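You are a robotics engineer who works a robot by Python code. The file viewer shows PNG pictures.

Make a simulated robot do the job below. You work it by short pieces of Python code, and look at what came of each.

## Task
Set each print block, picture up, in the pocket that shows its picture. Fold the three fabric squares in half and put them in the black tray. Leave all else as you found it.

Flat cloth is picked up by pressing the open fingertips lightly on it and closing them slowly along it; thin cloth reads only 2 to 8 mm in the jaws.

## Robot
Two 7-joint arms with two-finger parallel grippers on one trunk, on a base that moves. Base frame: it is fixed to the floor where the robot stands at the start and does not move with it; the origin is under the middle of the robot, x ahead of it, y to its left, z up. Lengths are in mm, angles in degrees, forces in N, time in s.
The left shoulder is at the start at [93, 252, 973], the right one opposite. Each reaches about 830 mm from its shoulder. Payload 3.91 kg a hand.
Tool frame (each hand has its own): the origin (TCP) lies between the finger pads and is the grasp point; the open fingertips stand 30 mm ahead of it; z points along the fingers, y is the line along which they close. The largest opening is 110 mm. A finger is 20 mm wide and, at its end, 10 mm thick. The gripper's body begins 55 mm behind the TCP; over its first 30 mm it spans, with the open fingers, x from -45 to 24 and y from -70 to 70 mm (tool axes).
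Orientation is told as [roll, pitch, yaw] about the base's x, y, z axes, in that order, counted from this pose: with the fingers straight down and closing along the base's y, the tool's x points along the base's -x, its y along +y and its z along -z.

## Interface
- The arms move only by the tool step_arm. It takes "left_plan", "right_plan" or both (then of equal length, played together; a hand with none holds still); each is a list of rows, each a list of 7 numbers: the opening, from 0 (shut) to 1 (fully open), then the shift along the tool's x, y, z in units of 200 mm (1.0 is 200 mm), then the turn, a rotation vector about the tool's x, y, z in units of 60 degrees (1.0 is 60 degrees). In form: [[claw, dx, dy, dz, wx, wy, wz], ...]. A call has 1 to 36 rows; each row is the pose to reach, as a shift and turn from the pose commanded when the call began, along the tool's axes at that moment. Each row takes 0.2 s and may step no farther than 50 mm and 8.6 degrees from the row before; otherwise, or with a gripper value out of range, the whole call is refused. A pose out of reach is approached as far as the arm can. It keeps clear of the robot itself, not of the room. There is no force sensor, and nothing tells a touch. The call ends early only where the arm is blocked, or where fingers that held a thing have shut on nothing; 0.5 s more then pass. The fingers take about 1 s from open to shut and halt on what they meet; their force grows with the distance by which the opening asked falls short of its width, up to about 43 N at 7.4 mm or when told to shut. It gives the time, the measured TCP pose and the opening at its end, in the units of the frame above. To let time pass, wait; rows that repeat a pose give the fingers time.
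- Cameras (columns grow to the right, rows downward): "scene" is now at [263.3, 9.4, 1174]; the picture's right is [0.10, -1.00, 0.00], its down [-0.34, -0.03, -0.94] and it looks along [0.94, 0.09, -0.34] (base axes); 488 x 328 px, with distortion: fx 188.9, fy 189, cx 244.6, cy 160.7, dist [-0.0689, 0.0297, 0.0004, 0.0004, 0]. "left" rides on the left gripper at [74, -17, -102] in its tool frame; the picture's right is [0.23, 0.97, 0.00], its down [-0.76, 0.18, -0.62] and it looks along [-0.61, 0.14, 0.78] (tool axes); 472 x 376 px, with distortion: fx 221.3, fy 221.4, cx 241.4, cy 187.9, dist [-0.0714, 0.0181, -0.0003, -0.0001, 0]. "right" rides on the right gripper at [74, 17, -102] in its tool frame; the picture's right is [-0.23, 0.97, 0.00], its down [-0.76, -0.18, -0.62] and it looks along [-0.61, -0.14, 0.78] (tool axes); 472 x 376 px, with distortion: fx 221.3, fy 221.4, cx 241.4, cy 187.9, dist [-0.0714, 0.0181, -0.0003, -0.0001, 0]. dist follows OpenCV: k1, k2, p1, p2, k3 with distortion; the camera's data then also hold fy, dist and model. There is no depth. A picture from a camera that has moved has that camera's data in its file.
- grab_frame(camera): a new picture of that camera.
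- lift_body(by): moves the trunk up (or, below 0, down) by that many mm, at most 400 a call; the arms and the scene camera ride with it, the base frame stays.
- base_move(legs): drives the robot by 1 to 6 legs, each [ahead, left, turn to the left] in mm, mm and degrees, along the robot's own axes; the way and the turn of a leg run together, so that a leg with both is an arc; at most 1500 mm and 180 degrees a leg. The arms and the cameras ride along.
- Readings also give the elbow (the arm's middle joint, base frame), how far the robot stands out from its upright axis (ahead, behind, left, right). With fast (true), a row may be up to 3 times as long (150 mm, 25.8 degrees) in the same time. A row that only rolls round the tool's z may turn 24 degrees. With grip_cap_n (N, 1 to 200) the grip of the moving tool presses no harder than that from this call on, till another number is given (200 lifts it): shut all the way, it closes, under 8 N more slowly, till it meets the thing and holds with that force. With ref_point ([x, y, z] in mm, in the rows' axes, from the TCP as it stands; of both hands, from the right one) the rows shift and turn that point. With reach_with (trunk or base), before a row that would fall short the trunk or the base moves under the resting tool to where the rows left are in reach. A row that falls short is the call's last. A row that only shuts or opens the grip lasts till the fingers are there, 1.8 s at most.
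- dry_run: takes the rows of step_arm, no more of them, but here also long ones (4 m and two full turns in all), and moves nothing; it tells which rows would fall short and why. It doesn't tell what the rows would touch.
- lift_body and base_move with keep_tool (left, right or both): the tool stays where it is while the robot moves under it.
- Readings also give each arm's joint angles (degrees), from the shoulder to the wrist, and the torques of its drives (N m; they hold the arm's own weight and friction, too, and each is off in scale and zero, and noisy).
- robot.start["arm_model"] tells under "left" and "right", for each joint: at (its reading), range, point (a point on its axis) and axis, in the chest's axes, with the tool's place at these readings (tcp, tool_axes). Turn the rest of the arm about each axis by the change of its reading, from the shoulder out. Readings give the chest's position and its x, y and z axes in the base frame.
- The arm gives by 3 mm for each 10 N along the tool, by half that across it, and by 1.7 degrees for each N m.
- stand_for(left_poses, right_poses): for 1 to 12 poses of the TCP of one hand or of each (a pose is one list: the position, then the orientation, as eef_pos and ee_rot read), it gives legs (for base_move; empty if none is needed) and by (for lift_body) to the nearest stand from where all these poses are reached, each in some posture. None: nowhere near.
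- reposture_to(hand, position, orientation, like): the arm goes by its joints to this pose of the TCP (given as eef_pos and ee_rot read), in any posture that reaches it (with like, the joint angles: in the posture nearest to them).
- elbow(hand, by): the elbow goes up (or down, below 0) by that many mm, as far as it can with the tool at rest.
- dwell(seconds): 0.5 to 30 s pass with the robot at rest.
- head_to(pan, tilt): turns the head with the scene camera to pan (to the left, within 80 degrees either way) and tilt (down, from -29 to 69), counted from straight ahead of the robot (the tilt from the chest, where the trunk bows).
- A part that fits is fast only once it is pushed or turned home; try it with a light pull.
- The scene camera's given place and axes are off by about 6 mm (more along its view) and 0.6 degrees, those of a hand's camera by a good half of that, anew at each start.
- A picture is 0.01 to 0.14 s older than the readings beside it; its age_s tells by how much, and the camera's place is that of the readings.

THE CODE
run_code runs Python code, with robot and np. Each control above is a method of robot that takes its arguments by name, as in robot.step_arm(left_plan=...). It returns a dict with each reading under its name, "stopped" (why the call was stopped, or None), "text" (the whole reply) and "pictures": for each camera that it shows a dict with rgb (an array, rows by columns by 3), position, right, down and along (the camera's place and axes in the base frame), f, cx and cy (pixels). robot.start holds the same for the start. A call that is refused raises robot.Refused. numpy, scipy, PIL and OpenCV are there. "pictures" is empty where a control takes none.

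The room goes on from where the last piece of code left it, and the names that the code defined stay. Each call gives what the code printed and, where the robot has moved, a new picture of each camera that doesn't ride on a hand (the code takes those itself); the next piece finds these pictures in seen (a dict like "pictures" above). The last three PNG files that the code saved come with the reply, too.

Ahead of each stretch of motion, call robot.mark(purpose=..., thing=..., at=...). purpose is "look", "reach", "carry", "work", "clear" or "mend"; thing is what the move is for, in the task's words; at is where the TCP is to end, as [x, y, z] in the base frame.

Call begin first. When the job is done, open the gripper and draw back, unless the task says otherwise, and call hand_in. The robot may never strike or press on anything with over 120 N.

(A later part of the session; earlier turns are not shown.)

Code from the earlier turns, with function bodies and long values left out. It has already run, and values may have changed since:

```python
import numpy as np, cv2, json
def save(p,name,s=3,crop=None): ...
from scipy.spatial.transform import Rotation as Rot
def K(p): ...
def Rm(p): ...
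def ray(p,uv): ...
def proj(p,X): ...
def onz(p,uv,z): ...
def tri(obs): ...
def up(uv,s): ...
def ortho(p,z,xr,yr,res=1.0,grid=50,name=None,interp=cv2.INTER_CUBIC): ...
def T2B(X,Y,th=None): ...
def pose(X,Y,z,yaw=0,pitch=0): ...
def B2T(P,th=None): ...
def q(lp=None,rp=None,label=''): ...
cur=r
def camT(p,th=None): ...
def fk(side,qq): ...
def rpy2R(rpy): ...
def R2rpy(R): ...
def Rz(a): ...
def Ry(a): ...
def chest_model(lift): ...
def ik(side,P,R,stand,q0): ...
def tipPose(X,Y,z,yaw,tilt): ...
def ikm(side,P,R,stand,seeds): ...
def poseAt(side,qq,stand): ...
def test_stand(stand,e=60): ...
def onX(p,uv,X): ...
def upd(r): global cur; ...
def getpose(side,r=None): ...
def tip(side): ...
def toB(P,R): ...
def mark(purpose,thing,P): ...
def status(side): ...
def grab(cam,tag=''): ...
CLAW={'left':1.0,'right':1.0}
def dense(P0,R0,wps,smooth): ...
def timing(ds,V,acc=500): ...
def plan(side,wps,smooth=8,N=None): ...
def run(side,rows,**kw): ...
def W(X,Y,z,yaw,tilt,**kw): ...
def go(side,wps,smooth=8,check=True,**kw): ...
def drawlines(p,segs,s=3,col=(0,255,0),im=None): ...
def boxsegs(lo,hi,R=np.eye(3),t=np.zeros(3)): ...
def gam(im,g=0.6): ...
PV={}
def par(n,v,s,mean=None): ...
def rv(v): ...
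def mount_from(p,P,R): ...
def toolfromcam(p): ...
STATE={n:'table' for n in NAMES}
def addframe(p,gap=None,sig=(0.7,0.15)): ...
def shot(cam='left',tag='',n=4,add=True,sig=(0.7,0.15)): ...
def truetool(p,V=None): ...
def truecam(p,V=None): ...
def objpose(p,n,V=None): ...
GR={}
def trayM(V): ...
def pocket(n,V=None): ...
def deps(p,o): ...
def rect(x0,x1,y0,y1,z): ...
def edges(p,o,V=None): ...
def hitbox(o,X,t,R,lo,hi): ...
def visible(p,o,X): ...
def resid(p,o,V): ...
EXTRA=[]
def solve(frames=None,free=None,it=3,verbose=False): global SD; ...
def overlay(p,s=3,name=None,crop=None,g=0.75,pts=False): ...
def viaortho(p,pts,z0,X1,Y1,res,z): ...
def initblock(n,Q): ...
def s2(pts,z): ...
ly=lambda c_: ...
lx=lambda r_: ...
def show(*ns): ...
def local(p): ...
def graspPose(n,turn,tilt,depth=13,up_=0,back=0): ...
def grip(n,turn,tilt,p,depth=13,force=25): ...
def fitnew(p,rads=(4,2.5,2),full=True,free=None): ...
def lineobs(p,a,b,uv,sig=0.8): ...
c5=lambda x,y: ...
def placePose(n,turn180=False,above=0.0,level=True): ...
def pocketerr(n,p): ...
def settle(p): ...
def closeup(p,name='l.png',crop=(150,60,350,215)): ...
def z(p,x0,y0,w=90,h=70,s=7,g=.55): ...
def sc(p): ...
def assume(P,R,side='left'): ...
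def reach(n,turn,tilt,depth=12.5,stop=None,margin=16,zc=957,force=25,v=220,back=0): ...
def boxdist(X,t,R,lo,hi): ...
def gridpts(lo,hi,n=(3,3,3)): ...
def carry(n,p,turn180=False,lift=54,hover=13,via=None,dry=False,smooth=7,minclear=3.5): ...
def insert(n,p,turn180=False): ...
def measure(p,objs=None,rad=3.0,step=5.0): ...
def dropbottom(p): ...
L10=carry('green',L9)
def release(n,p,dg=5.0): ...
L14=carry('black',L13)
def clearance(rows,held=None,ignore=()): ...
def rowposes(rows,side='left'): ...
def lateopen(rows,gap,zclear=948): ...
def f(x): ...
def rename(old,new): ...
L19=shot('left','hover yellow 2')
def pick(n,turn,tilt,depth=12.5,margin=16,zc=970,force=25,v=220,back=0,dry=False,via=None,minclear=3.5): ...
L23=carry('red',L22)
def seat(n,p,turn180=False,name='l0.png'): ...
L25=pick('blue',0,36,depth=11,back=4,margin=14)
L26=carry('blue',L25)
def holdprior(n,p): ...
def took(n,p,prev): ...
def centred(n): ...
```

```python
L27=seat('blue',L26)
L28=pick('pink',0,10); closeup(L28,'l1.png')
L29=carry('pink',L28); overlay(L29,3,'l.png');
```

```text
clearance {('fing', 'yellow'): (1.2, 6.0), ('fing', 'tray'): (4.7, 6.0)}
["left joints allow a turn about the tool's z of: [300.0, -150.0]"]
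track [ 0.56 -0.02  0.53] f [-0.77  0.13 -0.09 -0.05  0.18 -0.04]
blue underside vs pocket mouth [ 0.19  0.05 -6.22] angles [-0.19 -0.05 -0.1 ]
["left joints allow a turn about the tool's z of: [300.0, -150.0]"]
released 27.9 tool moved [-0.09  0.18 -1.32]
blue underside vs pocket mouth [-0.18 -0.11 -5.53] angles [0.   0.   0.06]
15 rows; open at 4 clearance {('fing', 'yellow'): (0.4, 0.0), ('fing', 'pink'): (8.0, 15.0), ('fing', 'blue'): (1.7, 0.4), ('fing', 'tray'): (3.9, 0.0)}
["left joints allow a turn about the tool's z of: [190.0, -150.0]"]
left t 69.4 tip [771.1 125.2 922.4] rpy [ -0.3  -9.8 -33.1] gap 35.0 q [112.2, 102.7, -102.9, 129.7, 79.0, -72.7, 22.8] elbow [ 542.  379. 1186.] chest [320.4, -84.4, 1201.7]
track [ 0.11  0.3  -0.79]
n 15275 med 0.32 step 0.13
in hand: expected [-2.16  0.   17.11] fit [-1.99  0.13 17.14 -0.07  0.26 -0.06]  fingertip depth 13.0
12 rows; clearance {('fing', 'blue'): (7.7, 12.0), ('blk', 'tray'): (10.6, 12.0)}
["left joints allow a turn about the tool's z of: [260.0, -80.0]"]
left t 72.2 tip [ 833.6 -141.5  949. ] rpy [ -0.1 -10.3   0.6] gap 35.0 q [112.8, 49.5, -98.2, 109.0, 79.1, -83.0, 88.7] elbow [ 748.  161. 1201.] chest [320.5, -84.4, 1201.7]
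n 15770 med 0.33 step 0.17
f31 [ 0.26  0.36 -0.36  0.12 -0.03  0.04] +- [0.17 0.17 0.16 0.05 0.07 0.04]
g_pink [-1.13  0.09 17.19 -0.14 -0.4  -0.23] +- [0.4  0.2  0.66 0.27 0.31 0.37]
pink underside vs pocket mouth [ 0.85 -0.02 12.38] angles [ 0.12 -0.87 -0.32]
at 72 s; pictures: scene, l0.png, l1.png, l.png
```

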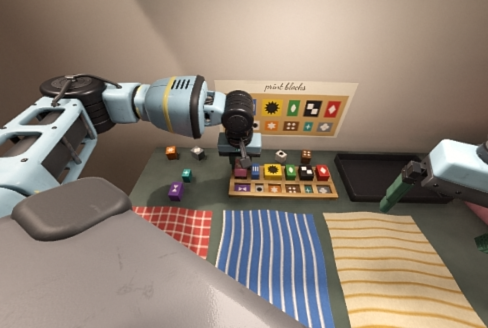

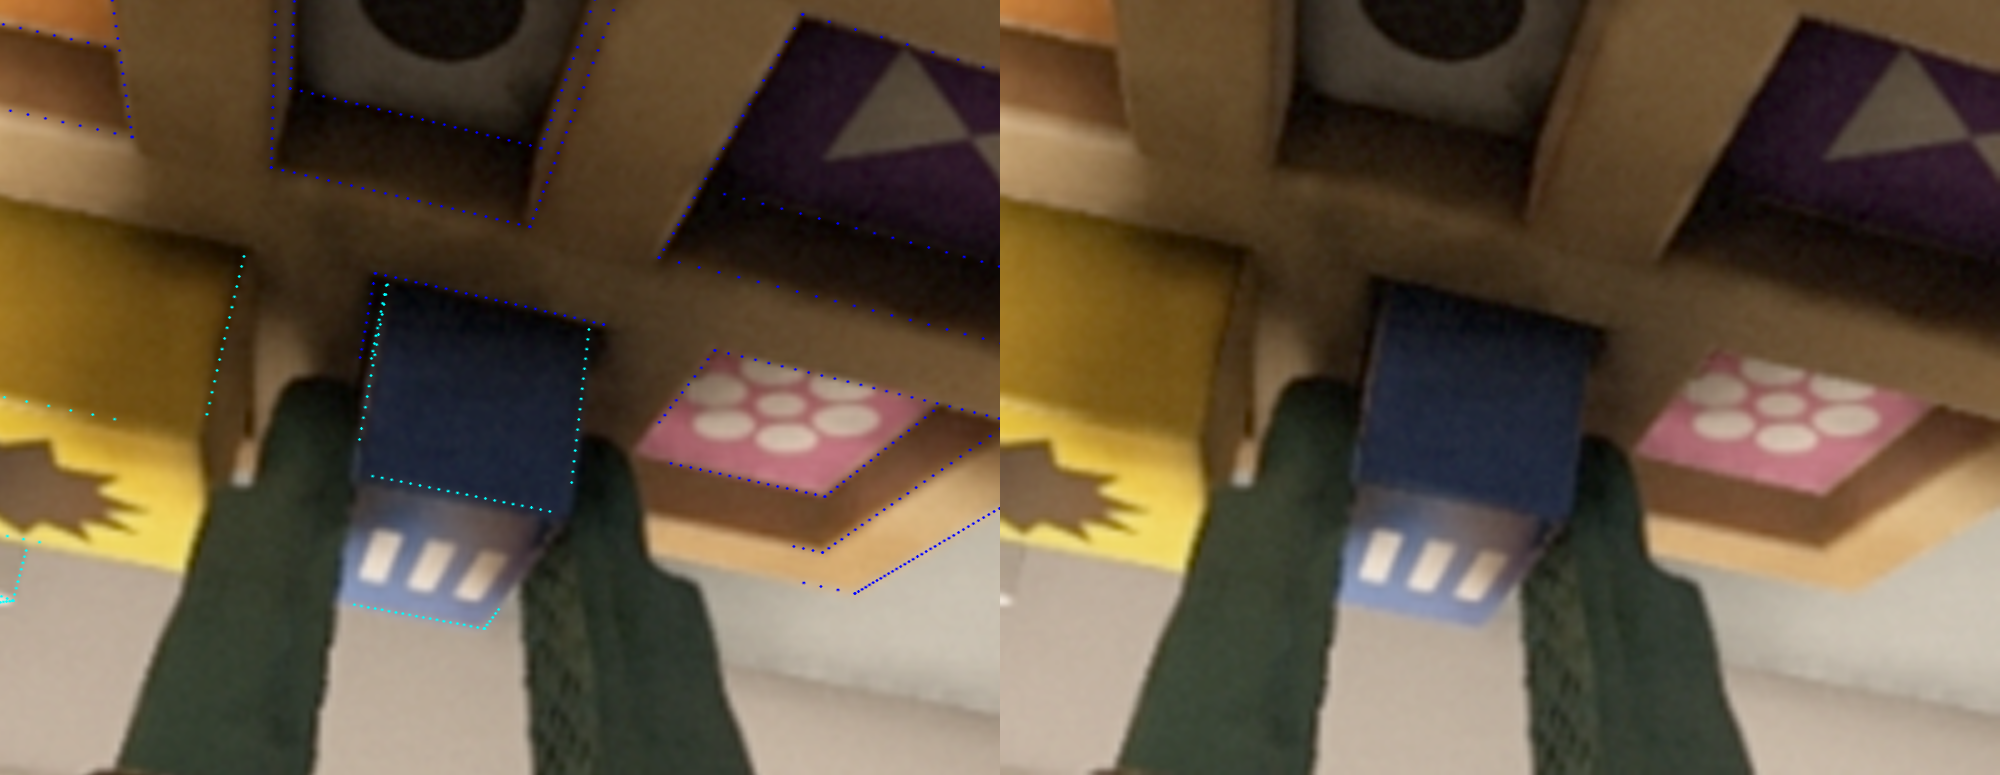

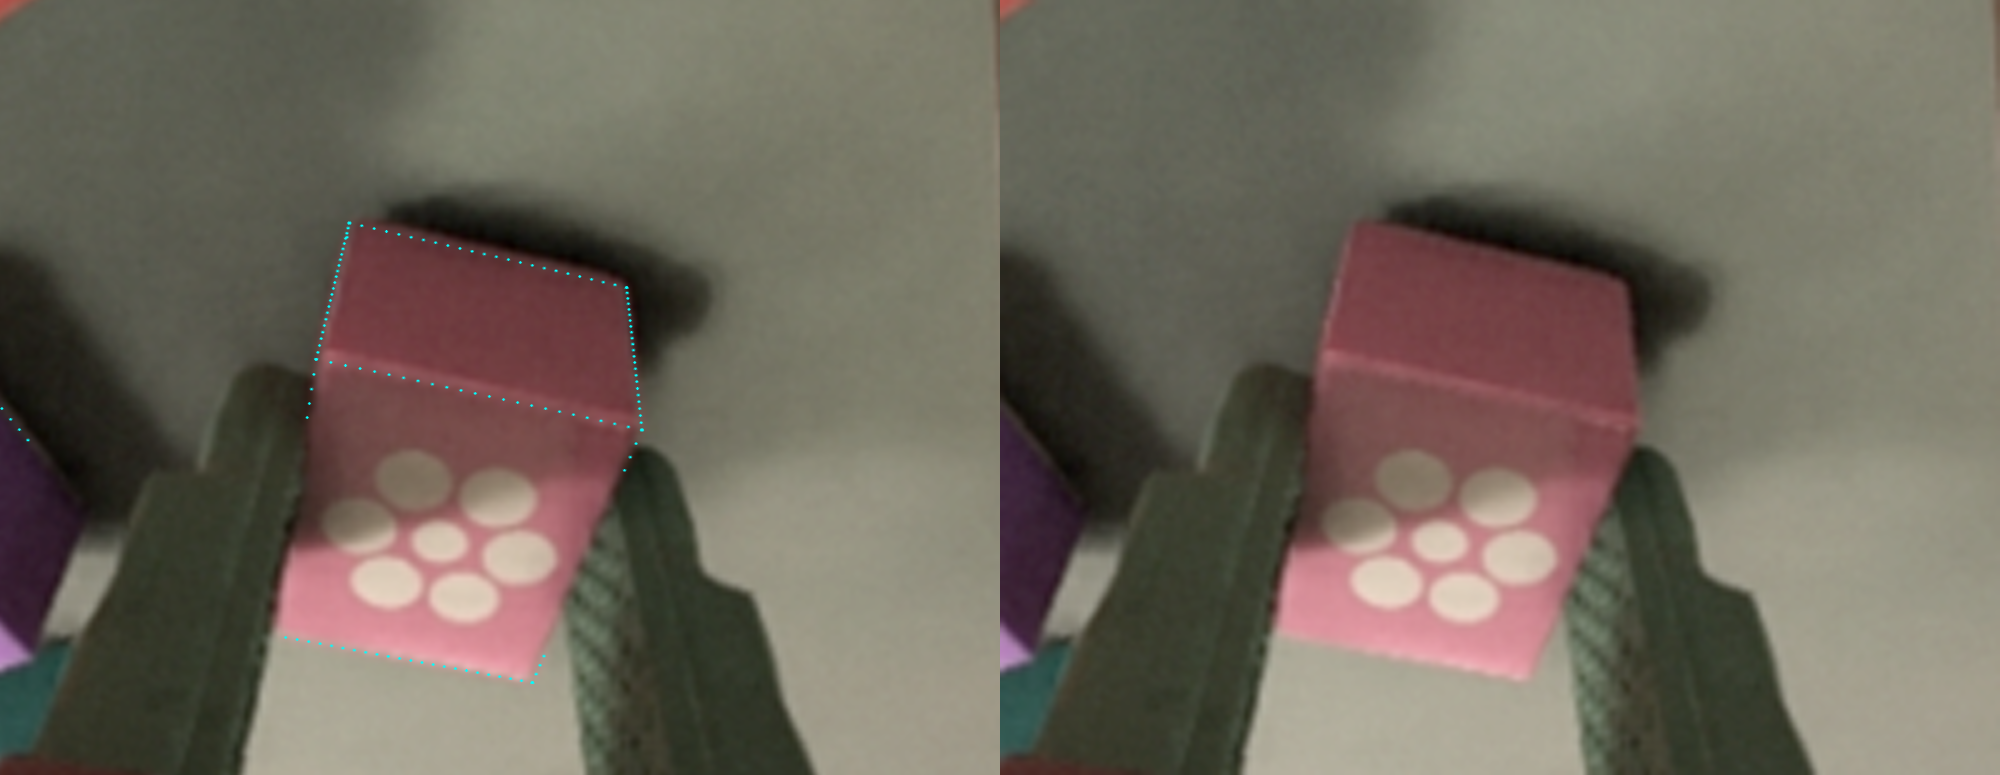

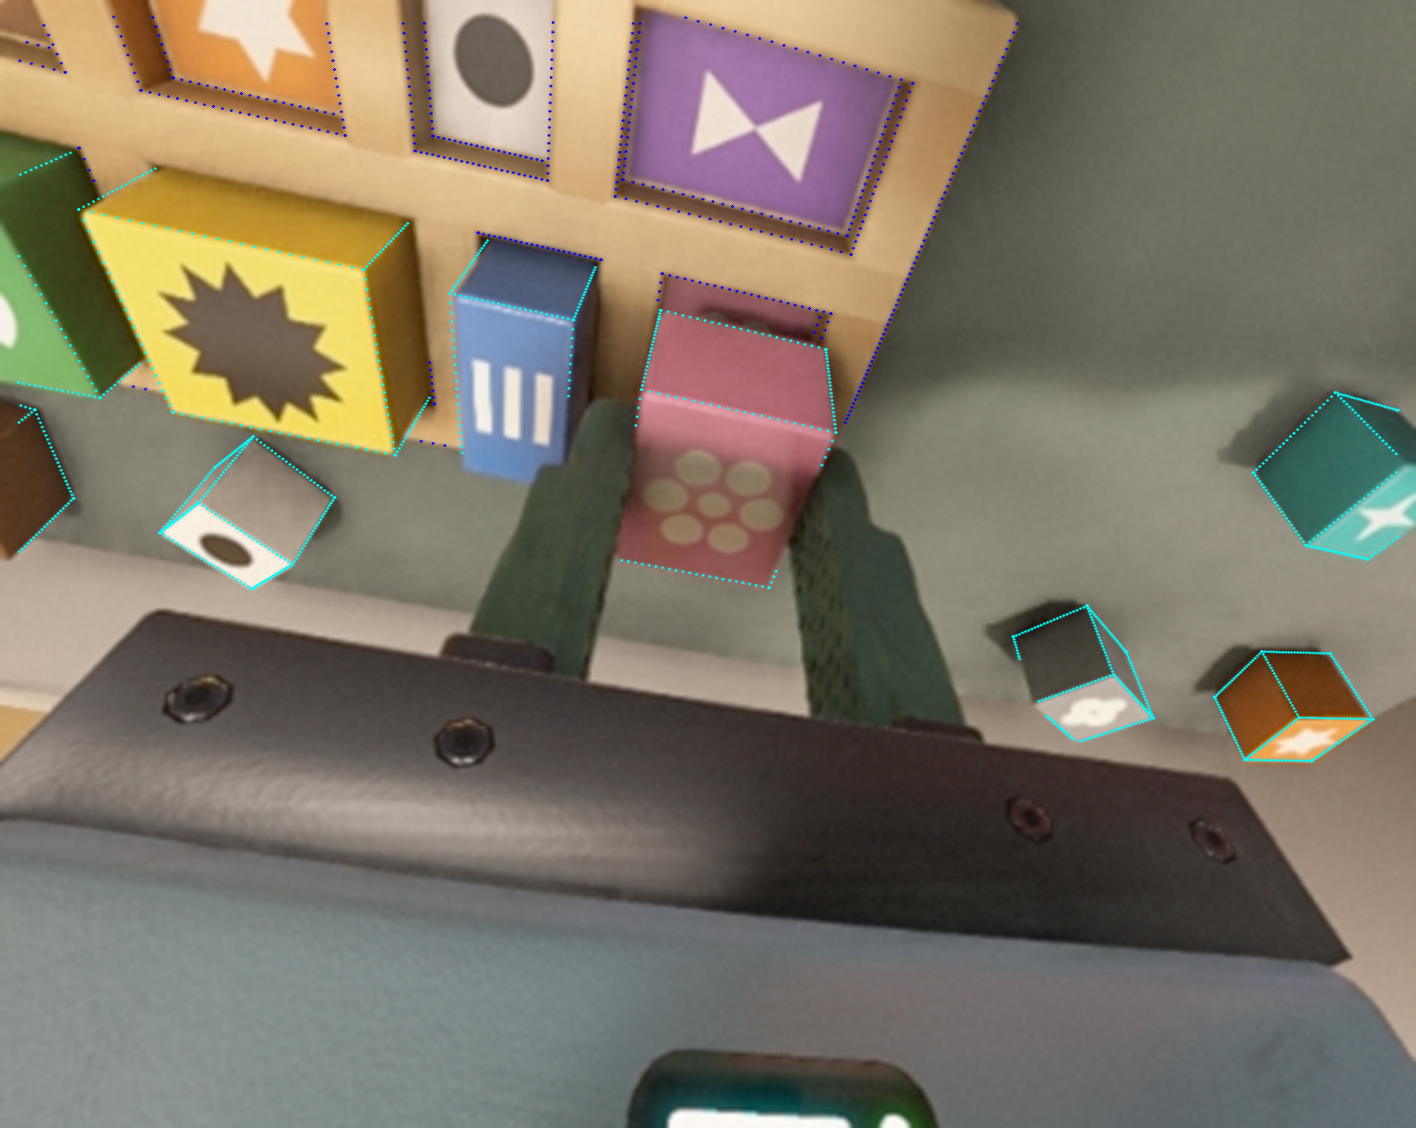

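```python
def topview(p,n,res=0.1,m=6):
    t,Rb=objpose(p,n); d=PV['d_'+n]; xs=np.arange(d[0]/2+m,-d[0]/2-m-1e-6,-res); ys=np.arange(d[1]/2+m,-d[1]/2-m-1e-6,-res)
    XX,YY=np.meshgrid(xs,ys,indexing='ij'); uv=proj(truecam(p),np.c_[XX.ravel(),YY.ravel(),0*XX.ravel()]@Rb.T+t).astype(np.float32)
    return cv2.remap(p['avg'].astype(np.float32),uv[:,0].reshape(XX.shape),uv[:,1].reshape(XX.shape),cv2.INTER_CUBIC),XX,YY
def motif(p,n):
    """offset of the picture's centre of symmetry from the model's centre"""
    im,XX,YY=topview(p,n,0.2,0); g=np.log(im.min(2)+5) if n not in('yellow','white') else np.log(im.mean(2)+5)
    g=cv2.GaussianBlur(g,(0,0),2)-cv2.GaussianBlur(g,(0,0),8); r_=min(PV['d_'+n][:2])/2-1.5
    g=g*np.clip(r_-np.maximum(np.abs(XX),np.abs(YY)),0,1)
    from scipy.signal import fftconvolve
    c=fftconvolve(g,g); H_,W_=g.shape; sub=c[H_-1-30:H_+30,W_-1-30:W_+30]; i,j=np.unravel_index(sub.argmax(),sub.shape)
    return np.array([np.interp((i+H_-31)/2,np.arange(H_),XX[:,0]),np.interp((j+W_-31)/2,np.arange(W_),YY[0])]),round(float(sub.max()/(g*g).sum()),2)
for p_,n in [(L28,'pink'),(L29,'pink'),(L23,'red'),(L26,'blue'),(L14,'black'),(L10,'green'),(L19,'yellow'),(L29,'blue'),(L29,'yellow')]: print(n,motif(p_,n))
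print(PV['p_blue'],PV['p_yellow'],PV['p_green'],PV['p_black'],PV['p_red'],PV['d_pink'])
```

```text
pink (array([0.97, 0.22]), 0.83)
pink (array([0.97, 0.22]), 0.79)
red (array([1.19, 0.18]), 0.84)
blue (array([0.95, 0.32]), 0.91)
black (array([1.22, 0.22]), 0.86)
green (array([1.35, 0.61]), 0.89)
yellow (array([0.6 , 0.06]), 0.87)
blue (array([0.15, 0.02]), 0.97)
yellow (array([ 0.6 , -0.54]), 0.98)
[ 833.12 -186.72    0.4     4.11] [ 832.83 -240.82    0.21    3.03] [ 833.4  -297.11    0.73    3.1 ] [ 834.19 -346.59    0.62    3.16] [ 835.23 -398.7     0.24    3.09] [45.35 36.04  0.04]
at 72 s; pictures: none, as the robot has not moved
```

```python
L30=seat('pink',L29)
def longdry(poses,side='left'):
    P0,R0=getpose(side); rows=[[CLAW[side]]+list(R0.T@(np.array(P)-P0)/200)+list(np.degrees(Rot.from_matrix(R0.T@R).as_rotvec())/60) for P,R in poses]
    return robot.dry_run(**{side+'_plan':[[float(x) for x in r_] for r_ in rows]})['text']
def pk(n,yaw,tilt,z=930):
    k=pocket(n); t,Rt=trayM(PV); c=t+Rt@np.array([(k[0]+k[1])/2,(k[2]+k[3])/2,0]); return tipPose(c[0],c[1],z,yaw,tilt)
print(longdry([graspPose('gray',0,25),pk('gray',0,25,970),pk('gray',0,25)]))
print(longdry([graspPose('teal',0,12),pk('teal',0,12,970),pk('teal',0,12),graspPose('brown',-90,20,up_=50),graspPose('brown',-90,20),pk('brown',-90,20,970),pk('brown',-90,20),graspPose('orange',-90,20),pk('orange',-90,20),graspPose('white',0,26),pk('white',0,26),graspPose('purple',-90,8),pk('purple',-90,8)]))
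pick('gray',0,25,dry=True)
```

```text
clearance {('fing', 'blue'): (5.7, 4.0), ('fing', 'tray'): (9.0, 4.0)}
["left joints allow a turn about the tool's z of: [260.0, -80.0]"]
track [0.26 0.2  0.33] f [-0.08  0.35 -0.28  0.11  0.    0.03]
pink underside vs pocket mouth [-0.01  0.28 -6.4 ] angles [ 0.11 -0.09  0.04]
["left joints allow a turn about the tool's z of: [260.0, -80.0]"]
released 40.0 tool moved [-0.01 -0.13  0.11]
pink underside vs pocket mouth [-0.67  0.35 -7.47] angles [ 0.    0.   -0.08]
every row is in reach
every row is in reach
12 rows; open at 3 clearance {('fing', 'pink'): (1.2, 1.4), ('fing', 'blue'): (3.3, 0.0), ('fing', 'gray'): (8.0, 12.0), ('fing', 'tray'): (9.5, 0.0)}
at 74 s; pictures: scene, l0.png
```

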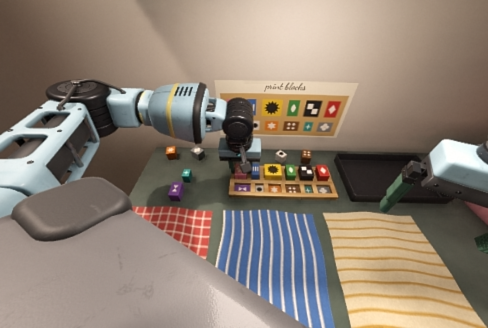

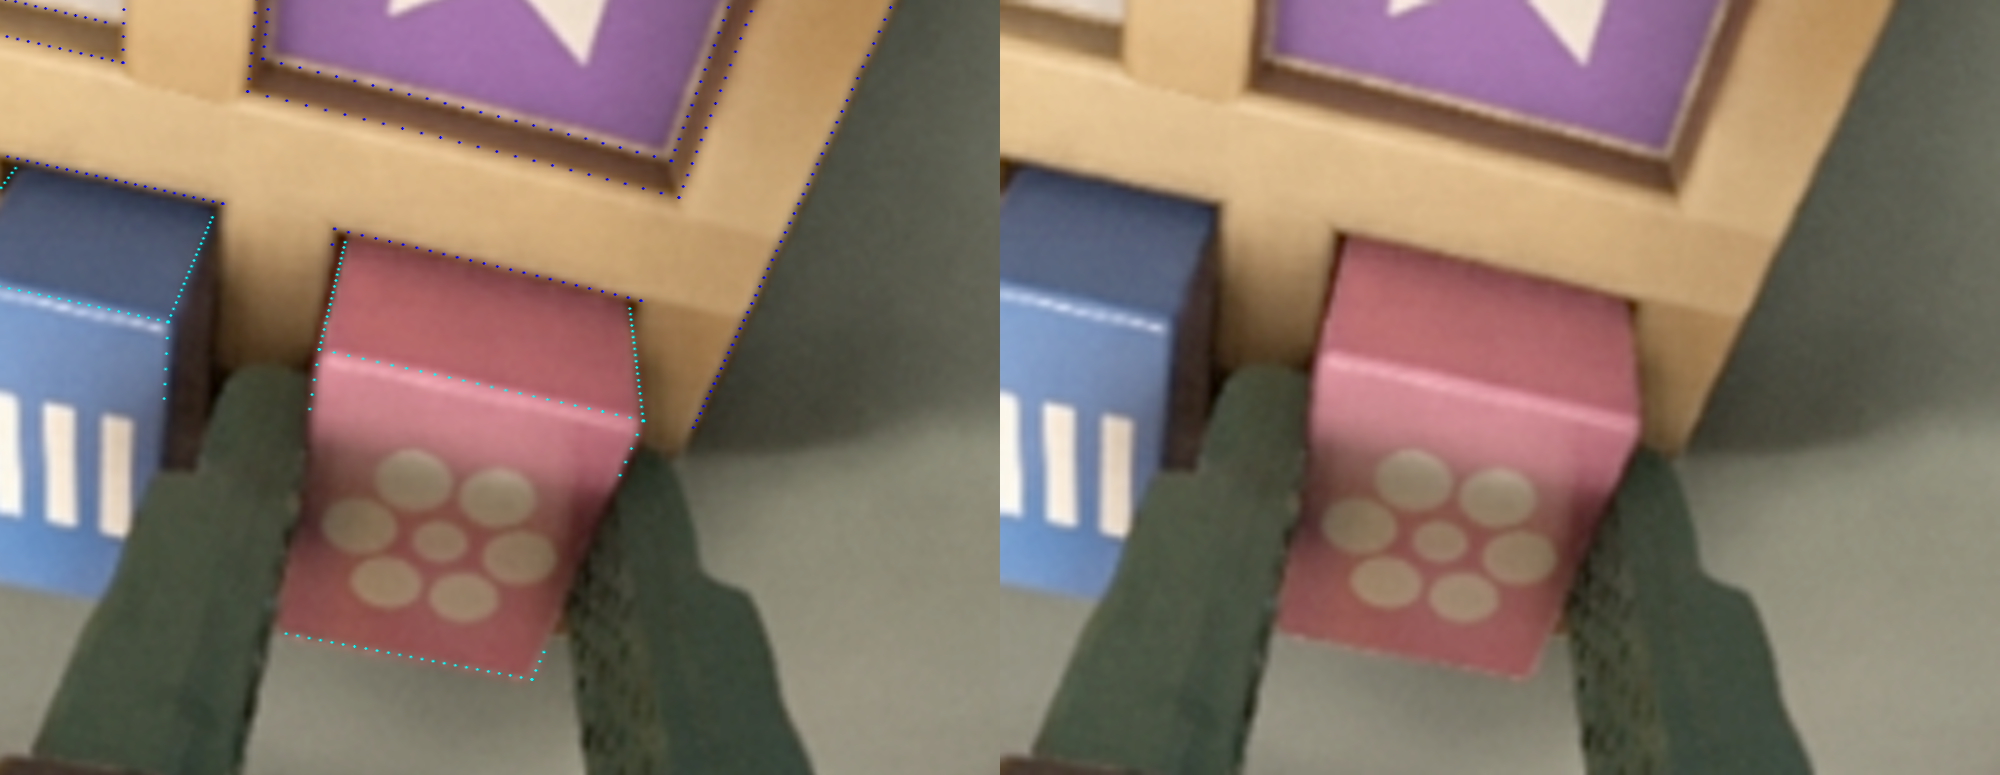

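```python
L31=pick('gray',0,25); closeup(L31,'l1.png')
L32=carry('gray',L31); overlay(L32,3,'l.png'); print(motif(L32,'gray'))
```

```text
12 rows; open at 3 clearance {('fing', 'pink'): (1.2, 1.4), ('fing', 'blue'): (3.3, 0.0), ('fing', 'gray'): (8.0, 12.0), ('fing', 'tray'): (9.5, 0.0)}
["left joints allow a turn about the tool's z of: [200.0, -140.0]"]
left t 77.8 tip [921.8  19.3 922.1] rpy [ -0.3 -24.8 -32. ] gap 39.1 q [109.3, 79.1, -101.3, 108.9, 73.4, -56.3, 30.5] elbow [ 659.  307. 1186.] chest [320.9, -84.5, 1200.6]
track [-0.62  0.08 -1.27]
n 16819 med 0.32 step 0.18
in hand: expected [-4.53  0.   17.49] fit [-4.11 -0.02 16.95 -0.01 -0.11  0.12]  fingertip depth 13.6
16 rows; clearance {('blk', 'tray'): (10.4, 16.0)}
["left joints allow a turn about the tool's z of: [280.0, -110.0]"]
left t 81.4 tip [ 783.7 -394.4  948.6] rpy [ -0.7 -24.8   0.8] gap 39.1 q [108.8, 5.4, -96.0, 79.8, 65.3, -89.0, 104.3] elbow [ 726.  -88. 1182.] chest [320.7, -84.4, 1201.1]
n 17181 med 0.32 step 0.02
f35 [ 0.39  0.11  0.01 -0.01 -0.12 -0.02] +- [0.27 0.24 0.24 0.07 0.09 0.07]
g_gray [-4.14 -0.05 16.97  0.11 -0.35 -0.06] +- [0.42 0.23 0.63 0.28 0.31 0.44]
gray underside vs pocket mouth [ 0.96  1.21 13.72] angles [-0.27 -0.49 -0.47]
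(array([1.23, 0.31]), 0.86)
at 81 s; pictures: scene, l1.png, l.png
```

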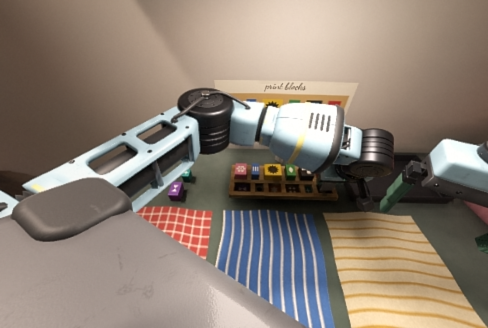

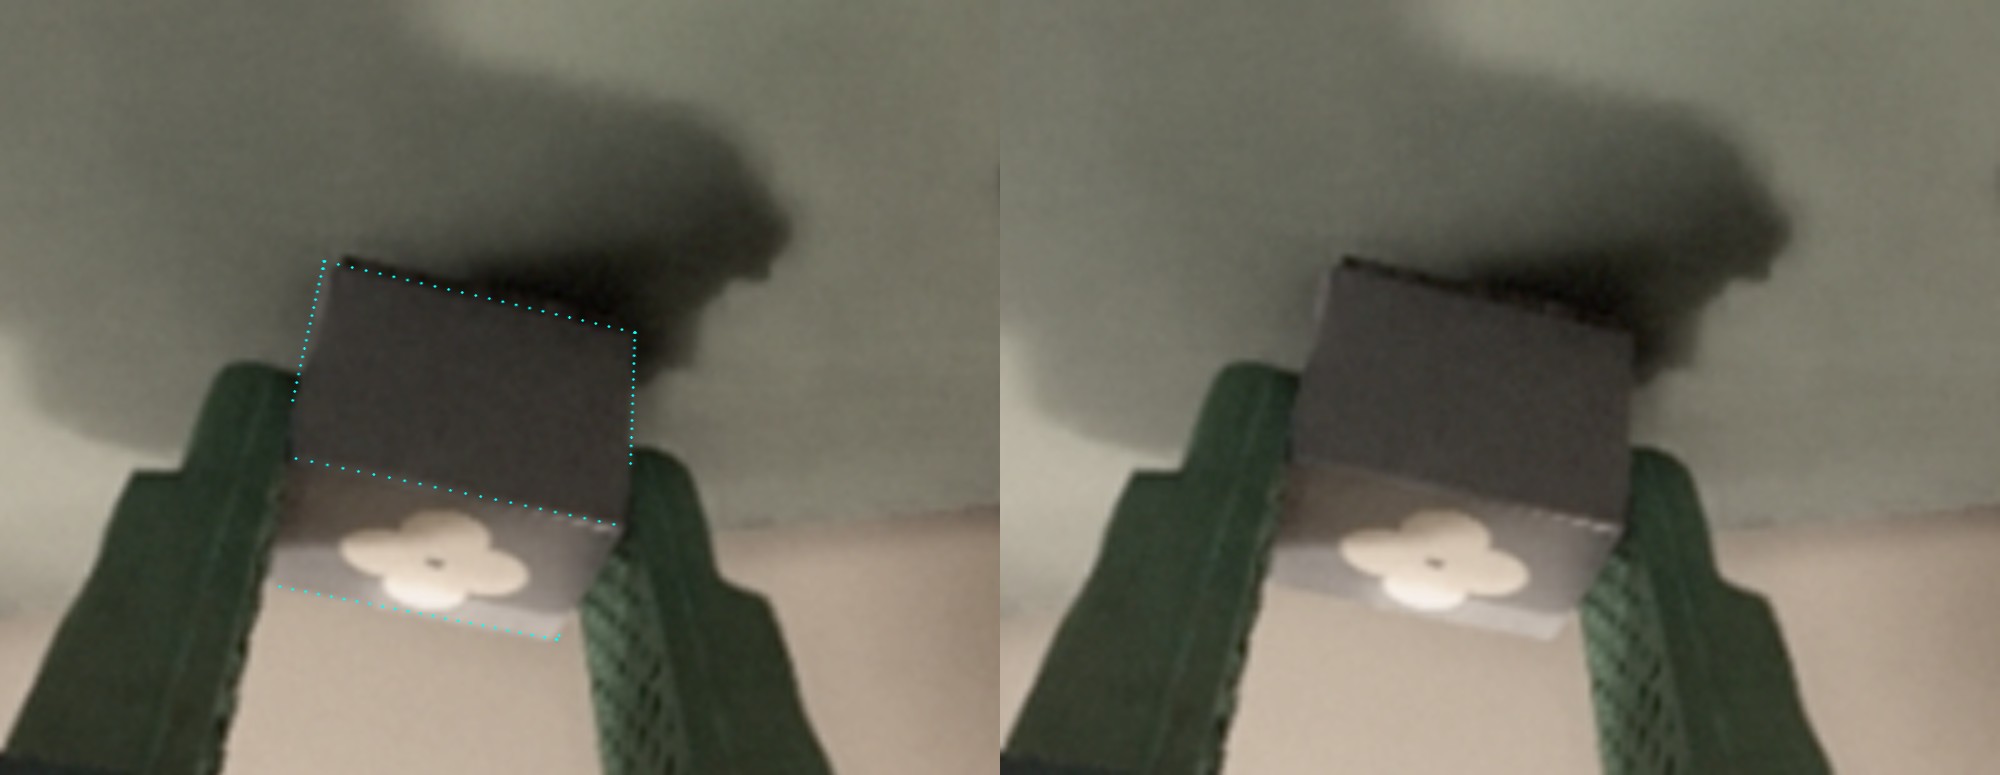

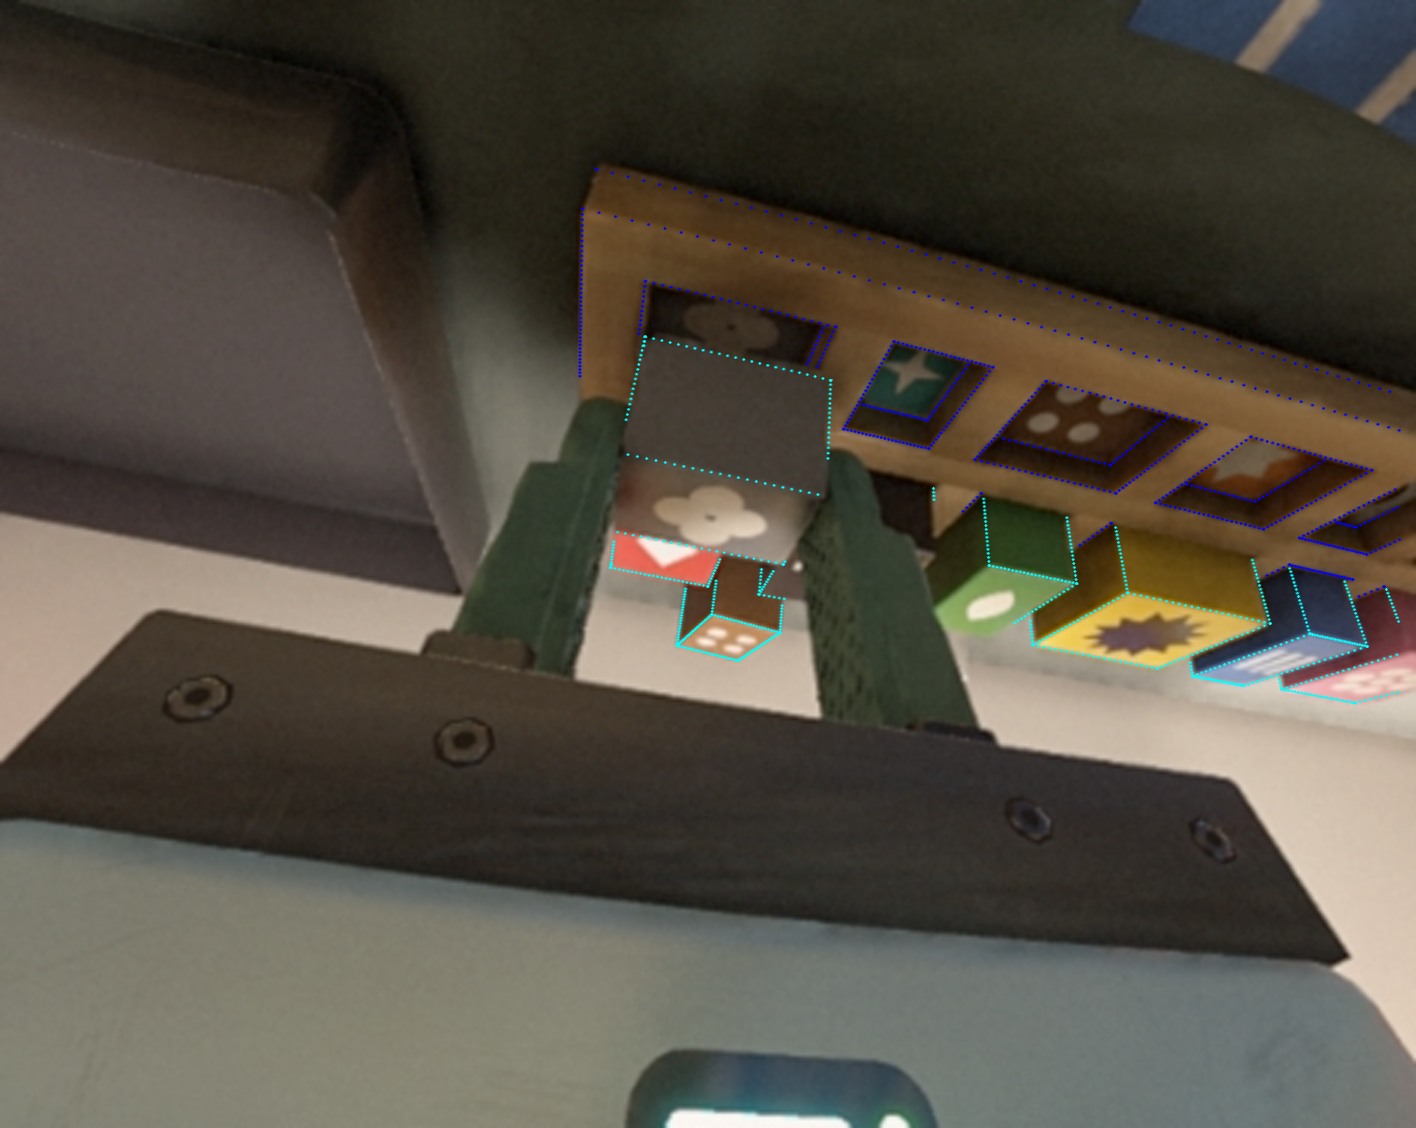

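```python
L33=seat('gray',L32)
L34=pick('teal',0,12); closeup(L34,'l1.png')
L35=carry('teal',L34); overlay(L35,3,'l.png'); print(motif(L35,'teal'))
```

```text
clearance {('fing', 'tray'): (5.2, 4.0)}
["left joints allow a turn about the tool's z of: [280.0, -110.0]"]
track [ 0.55 -0.14 -0.09] f [ 0.43  0.37  0.17 -0.06 -0.15  0.02]
gray underside vs pocket mouth [ 0.57  0.29 -6.73] angles [0.2  0.02 0.11]
["left joints allow a turn about the tool's z of: [280.0, -110.0]"]
released 44.0 tool moved [-0.5  -0.06  0.  ]
gray underside vs pocket mouth [-0.25  0.25 -6.4 ] angles [0.   0.   0.61]
17 rows; open at 4 clearance {('fing', 'teal'): (8.0, 17.0), ('fing', 'gray'): (1.5, 0.0), ('fing', 'tray'): (5.2, 0.0)}
["left joints allow a turn about the tool's z of: [250.0, -90.0]"]
left t 87.7 tip [813.5  31.1 923.6] rpy [ -0.1 -12.2   0.8] gap 21.0 q [104.8, 80.6, -95.1, 126.0, 71.1, -78.9, 76.2] elbow [ 652.  313. 1184.] chest [320.1, -84.3, 1201.9]
track [-0.27  0.1   0.13]
n 17989 med 0.33 step 0.04
in hand: expected [-1.6   0.   17.96] fit [-1.74  0.01 18.12  0.09 -0.11  0.02]  fingertip depth 12.0
15 rows; clearance {('fing', 'gray'): (8.3, 15.0), ('blk', 'tray'): (10.5, 15.0)}
["left joints allow a turn about the tool's z of: [270.0, -70.0]"]
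left t 91.0 tip [ 781.1 -349.3  948.9] rpy [ -0.1 -12.    0.8] gap 21.0 q [109.8, 14.1, -94.2, 84.0, 78.0, -87.4, 99.0] elbow [ 746.  -43. 1187.] chest [320.8, -84.4, 1200.4]
n 18389 med 0.33 step 0.04
f39 [ 0.37  0.26  0.01  0.02 -0.03  0.  ] +- [0.19 0.2  0.18 0.06 0.1  0.05]
g_teal [-2.04 -0.01 17.93  0.12 -0.1   0.05] +- [0.42 0.21 0.61 0.29 0.38 0.47]
teal underside vs pocket mouth [ 0.32 -0.21 12.44] angles [0.14 0.13 0.14]
(array([0.72, 0.16]), 0.81)
at 91 s; pictures: scene, l0.png, l1.png, l.png
```

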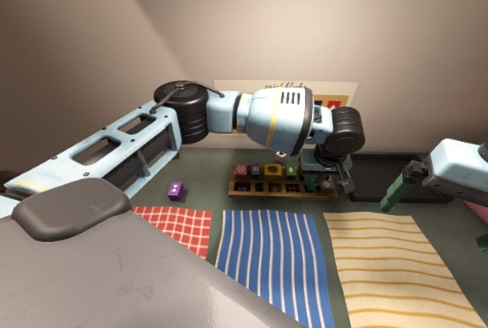

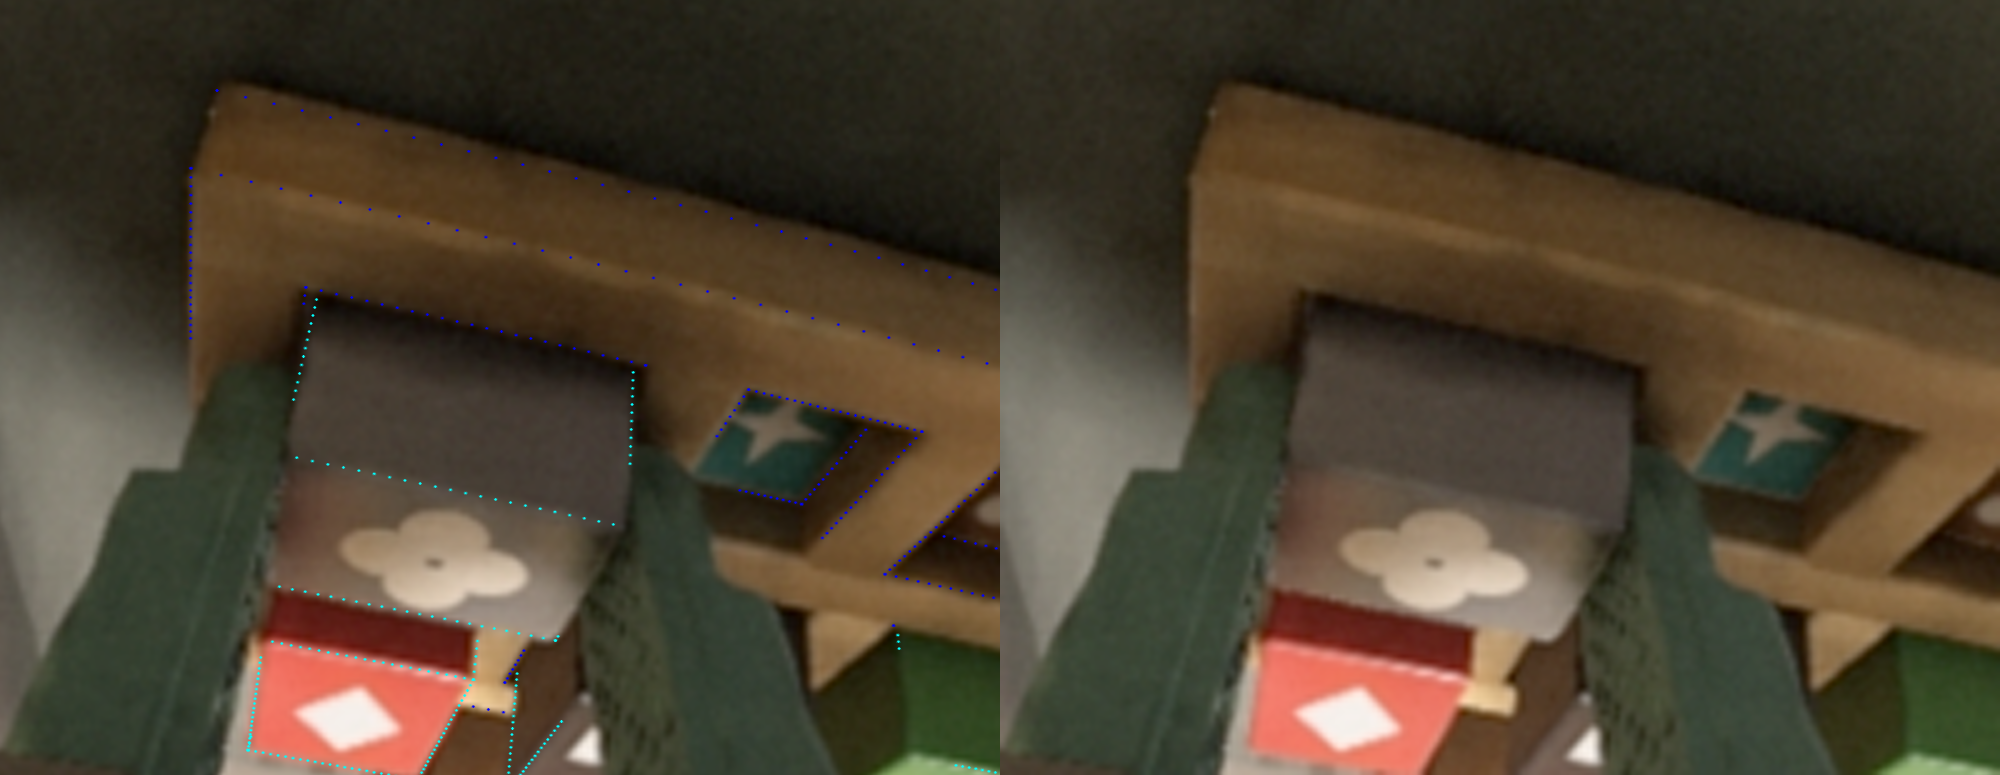

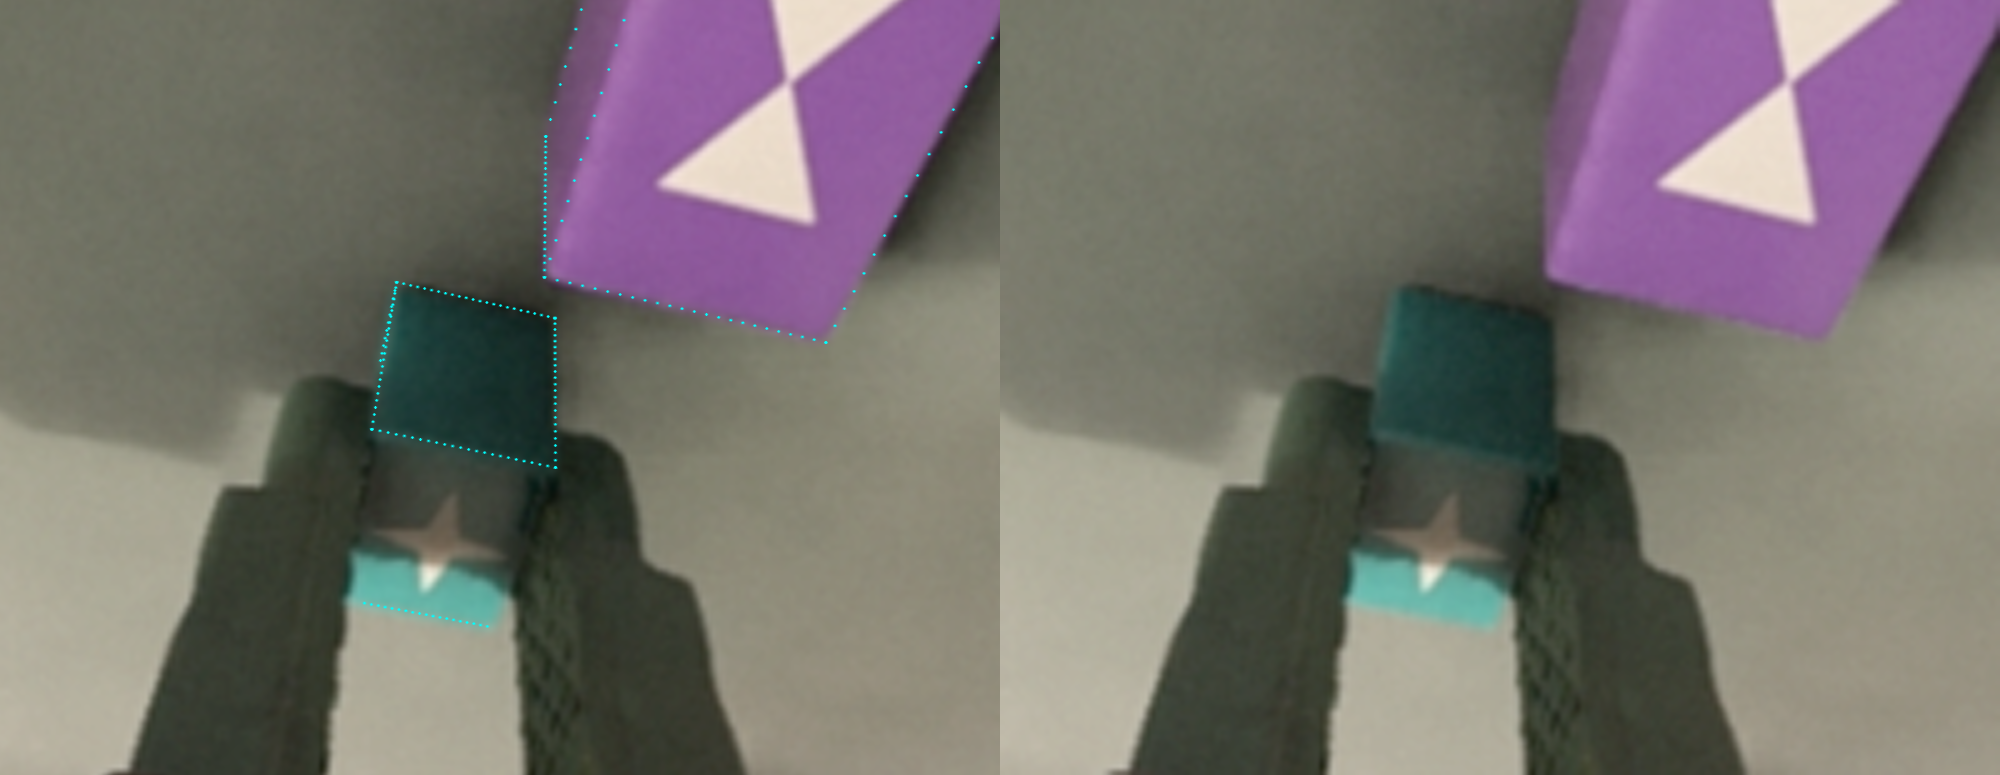

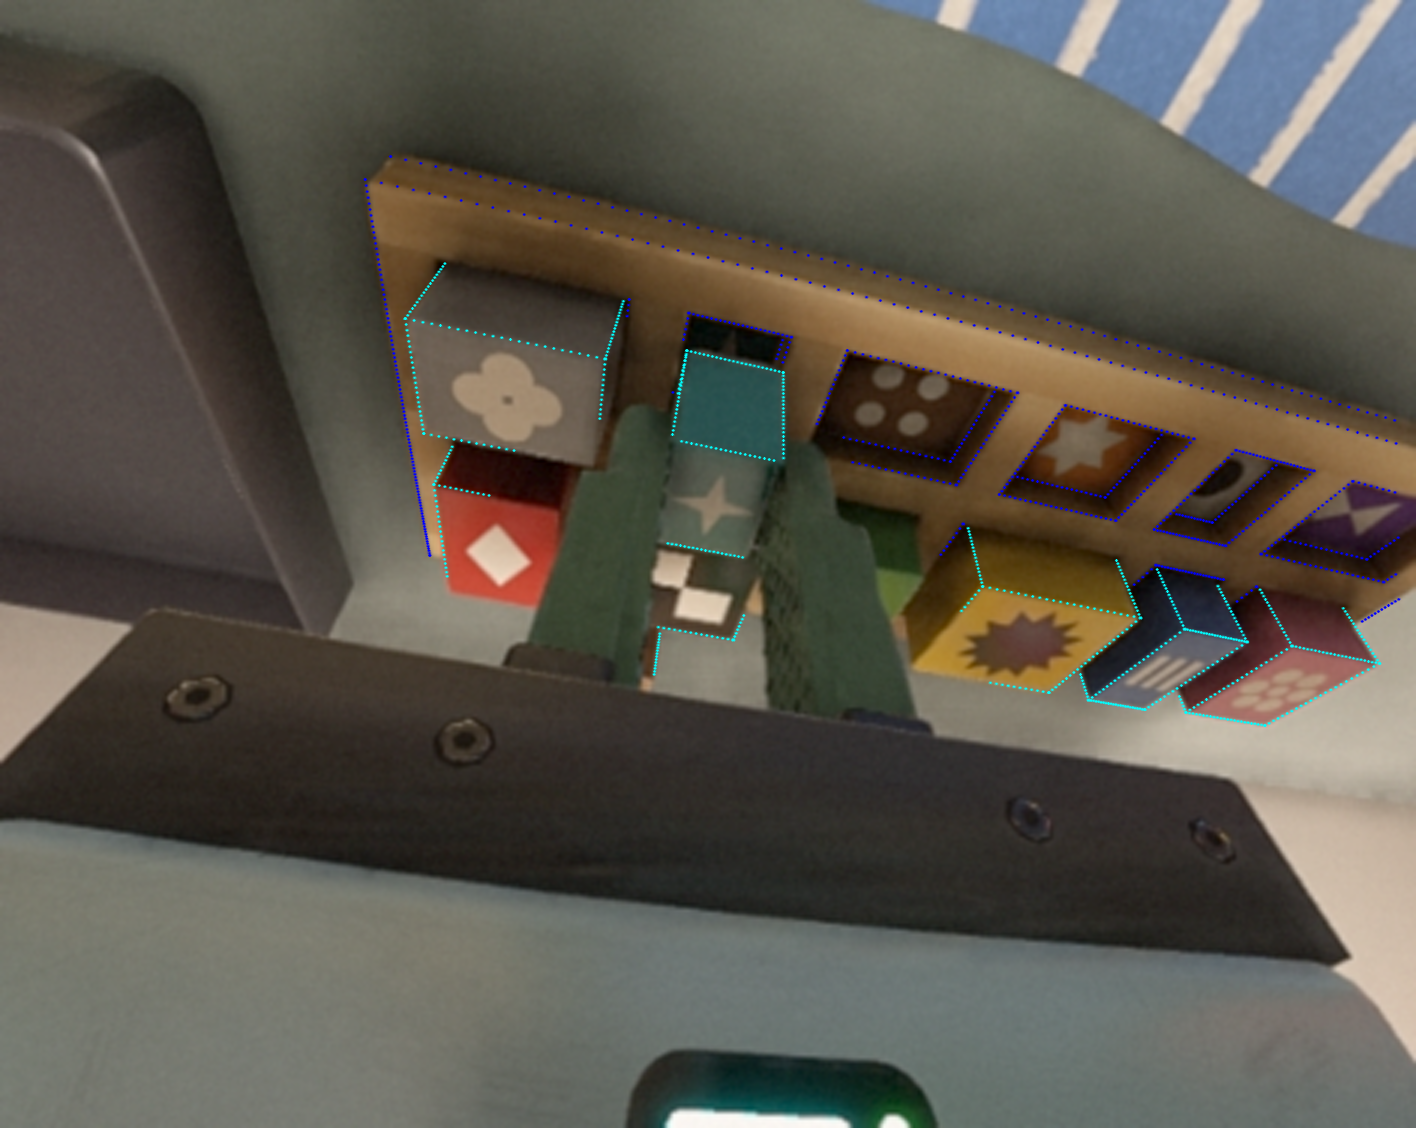

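```python
L36=seat('teal',L35)
L37=pick('brown',-90,19); closeup(L37,'l1.png')
L38=carry('brown',L37); overlay(L38,3,'l.png'); print(motif(L38,'brown'))
```

```text
clearance {('fing', 'gray'): (6.0, 1.6), ('fing', 'tray'): (8.8, 4.0)}
["left joints allow a turn about the tool's z of: [270.0, -90.0]"]
track [0.57 0.22 0.26] f [ 0.14  0.23  0.21 -0.06  0.04 -0.01]
teal underside vs pocket mouth [ 0.18  0.2  -6.36] angles [-0.    0.19  0.15]
["left joints allow a turn about the tool's z of: [270.0, -90.0]"]
released 26.0 tool moved [ 0.   -0.01 -0.1 ]
teal underside vs pocket mouth [-1.19 -0.01 -4.74] angles [0.   0.   0.92]
10 rows; open at 3 clearance {('fing', 'teal'): (2.0, 1.2), ('fing', 'gray'): (3.8, 0.0), ('fing', 'brown'): (8.0, 10.0), ('fing', 'tray'): (9.0, 0.0)}
["left joints allow a turn about the tool's z of: [240.0, -110.0]"]
left t 96.0 tip [ 921.3 -365.2  923. ] rpy [ -0.2 -19.  -10.6] gap 29.0 q [106.4, 9.2, -95.1, 54.8, 72.7, -74.6, 66.0] elbow [ 734.  -68. 1168.] chest [320.6, -84.5, 1201.1]
track [-0.   -0.22 -0.16]
n 19415 med 0.33 step 0.28
in hand: expected [-2.3   0.   17.84] fit [-1.16 -0.01 17.54  0.2   0.1  -0.18]  fingertip depth 12.2
16 rows; clearance {('fing', 'green'): (7.6, 16.0), ('blk', 'tray'): (10.3, 16.0)}
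["left joints allow a turn about the tool's z of: [170.0, -170.0]"]
left t 99.7 tip [ 780.3 -303.4  949. ] rpy [  0.2 -19.1 -89.4] gap 29.0 q [106.5, 34.6, -91.6, 99.3, 85.1, -67.8, 3.3] elbow [ 761.   76. 1176.] chest [320.0, -84.2, 1202.2]
n 19713 med 0.34 step 0.19
f43 [ 0.82 -0.5   0.18 -0.03 -0.1   0.13] +- [0.31 0.33 0.18 0.08 0.08 0.06]
g_brown [-1.22  0.05 17.41  0.53  0.09 -0.09] +- [0.35 0.19 0.56 0.31 0.28 0.39]
brown underside vs pocket mouth [-1.24  0.38 12.9 ] angles [ 0.44 -0.38  0.21]
(array([ 0.29, -0.84]), 0.95)
at 100 s; pictures: scene, l0.png, l1.png, l.png
```

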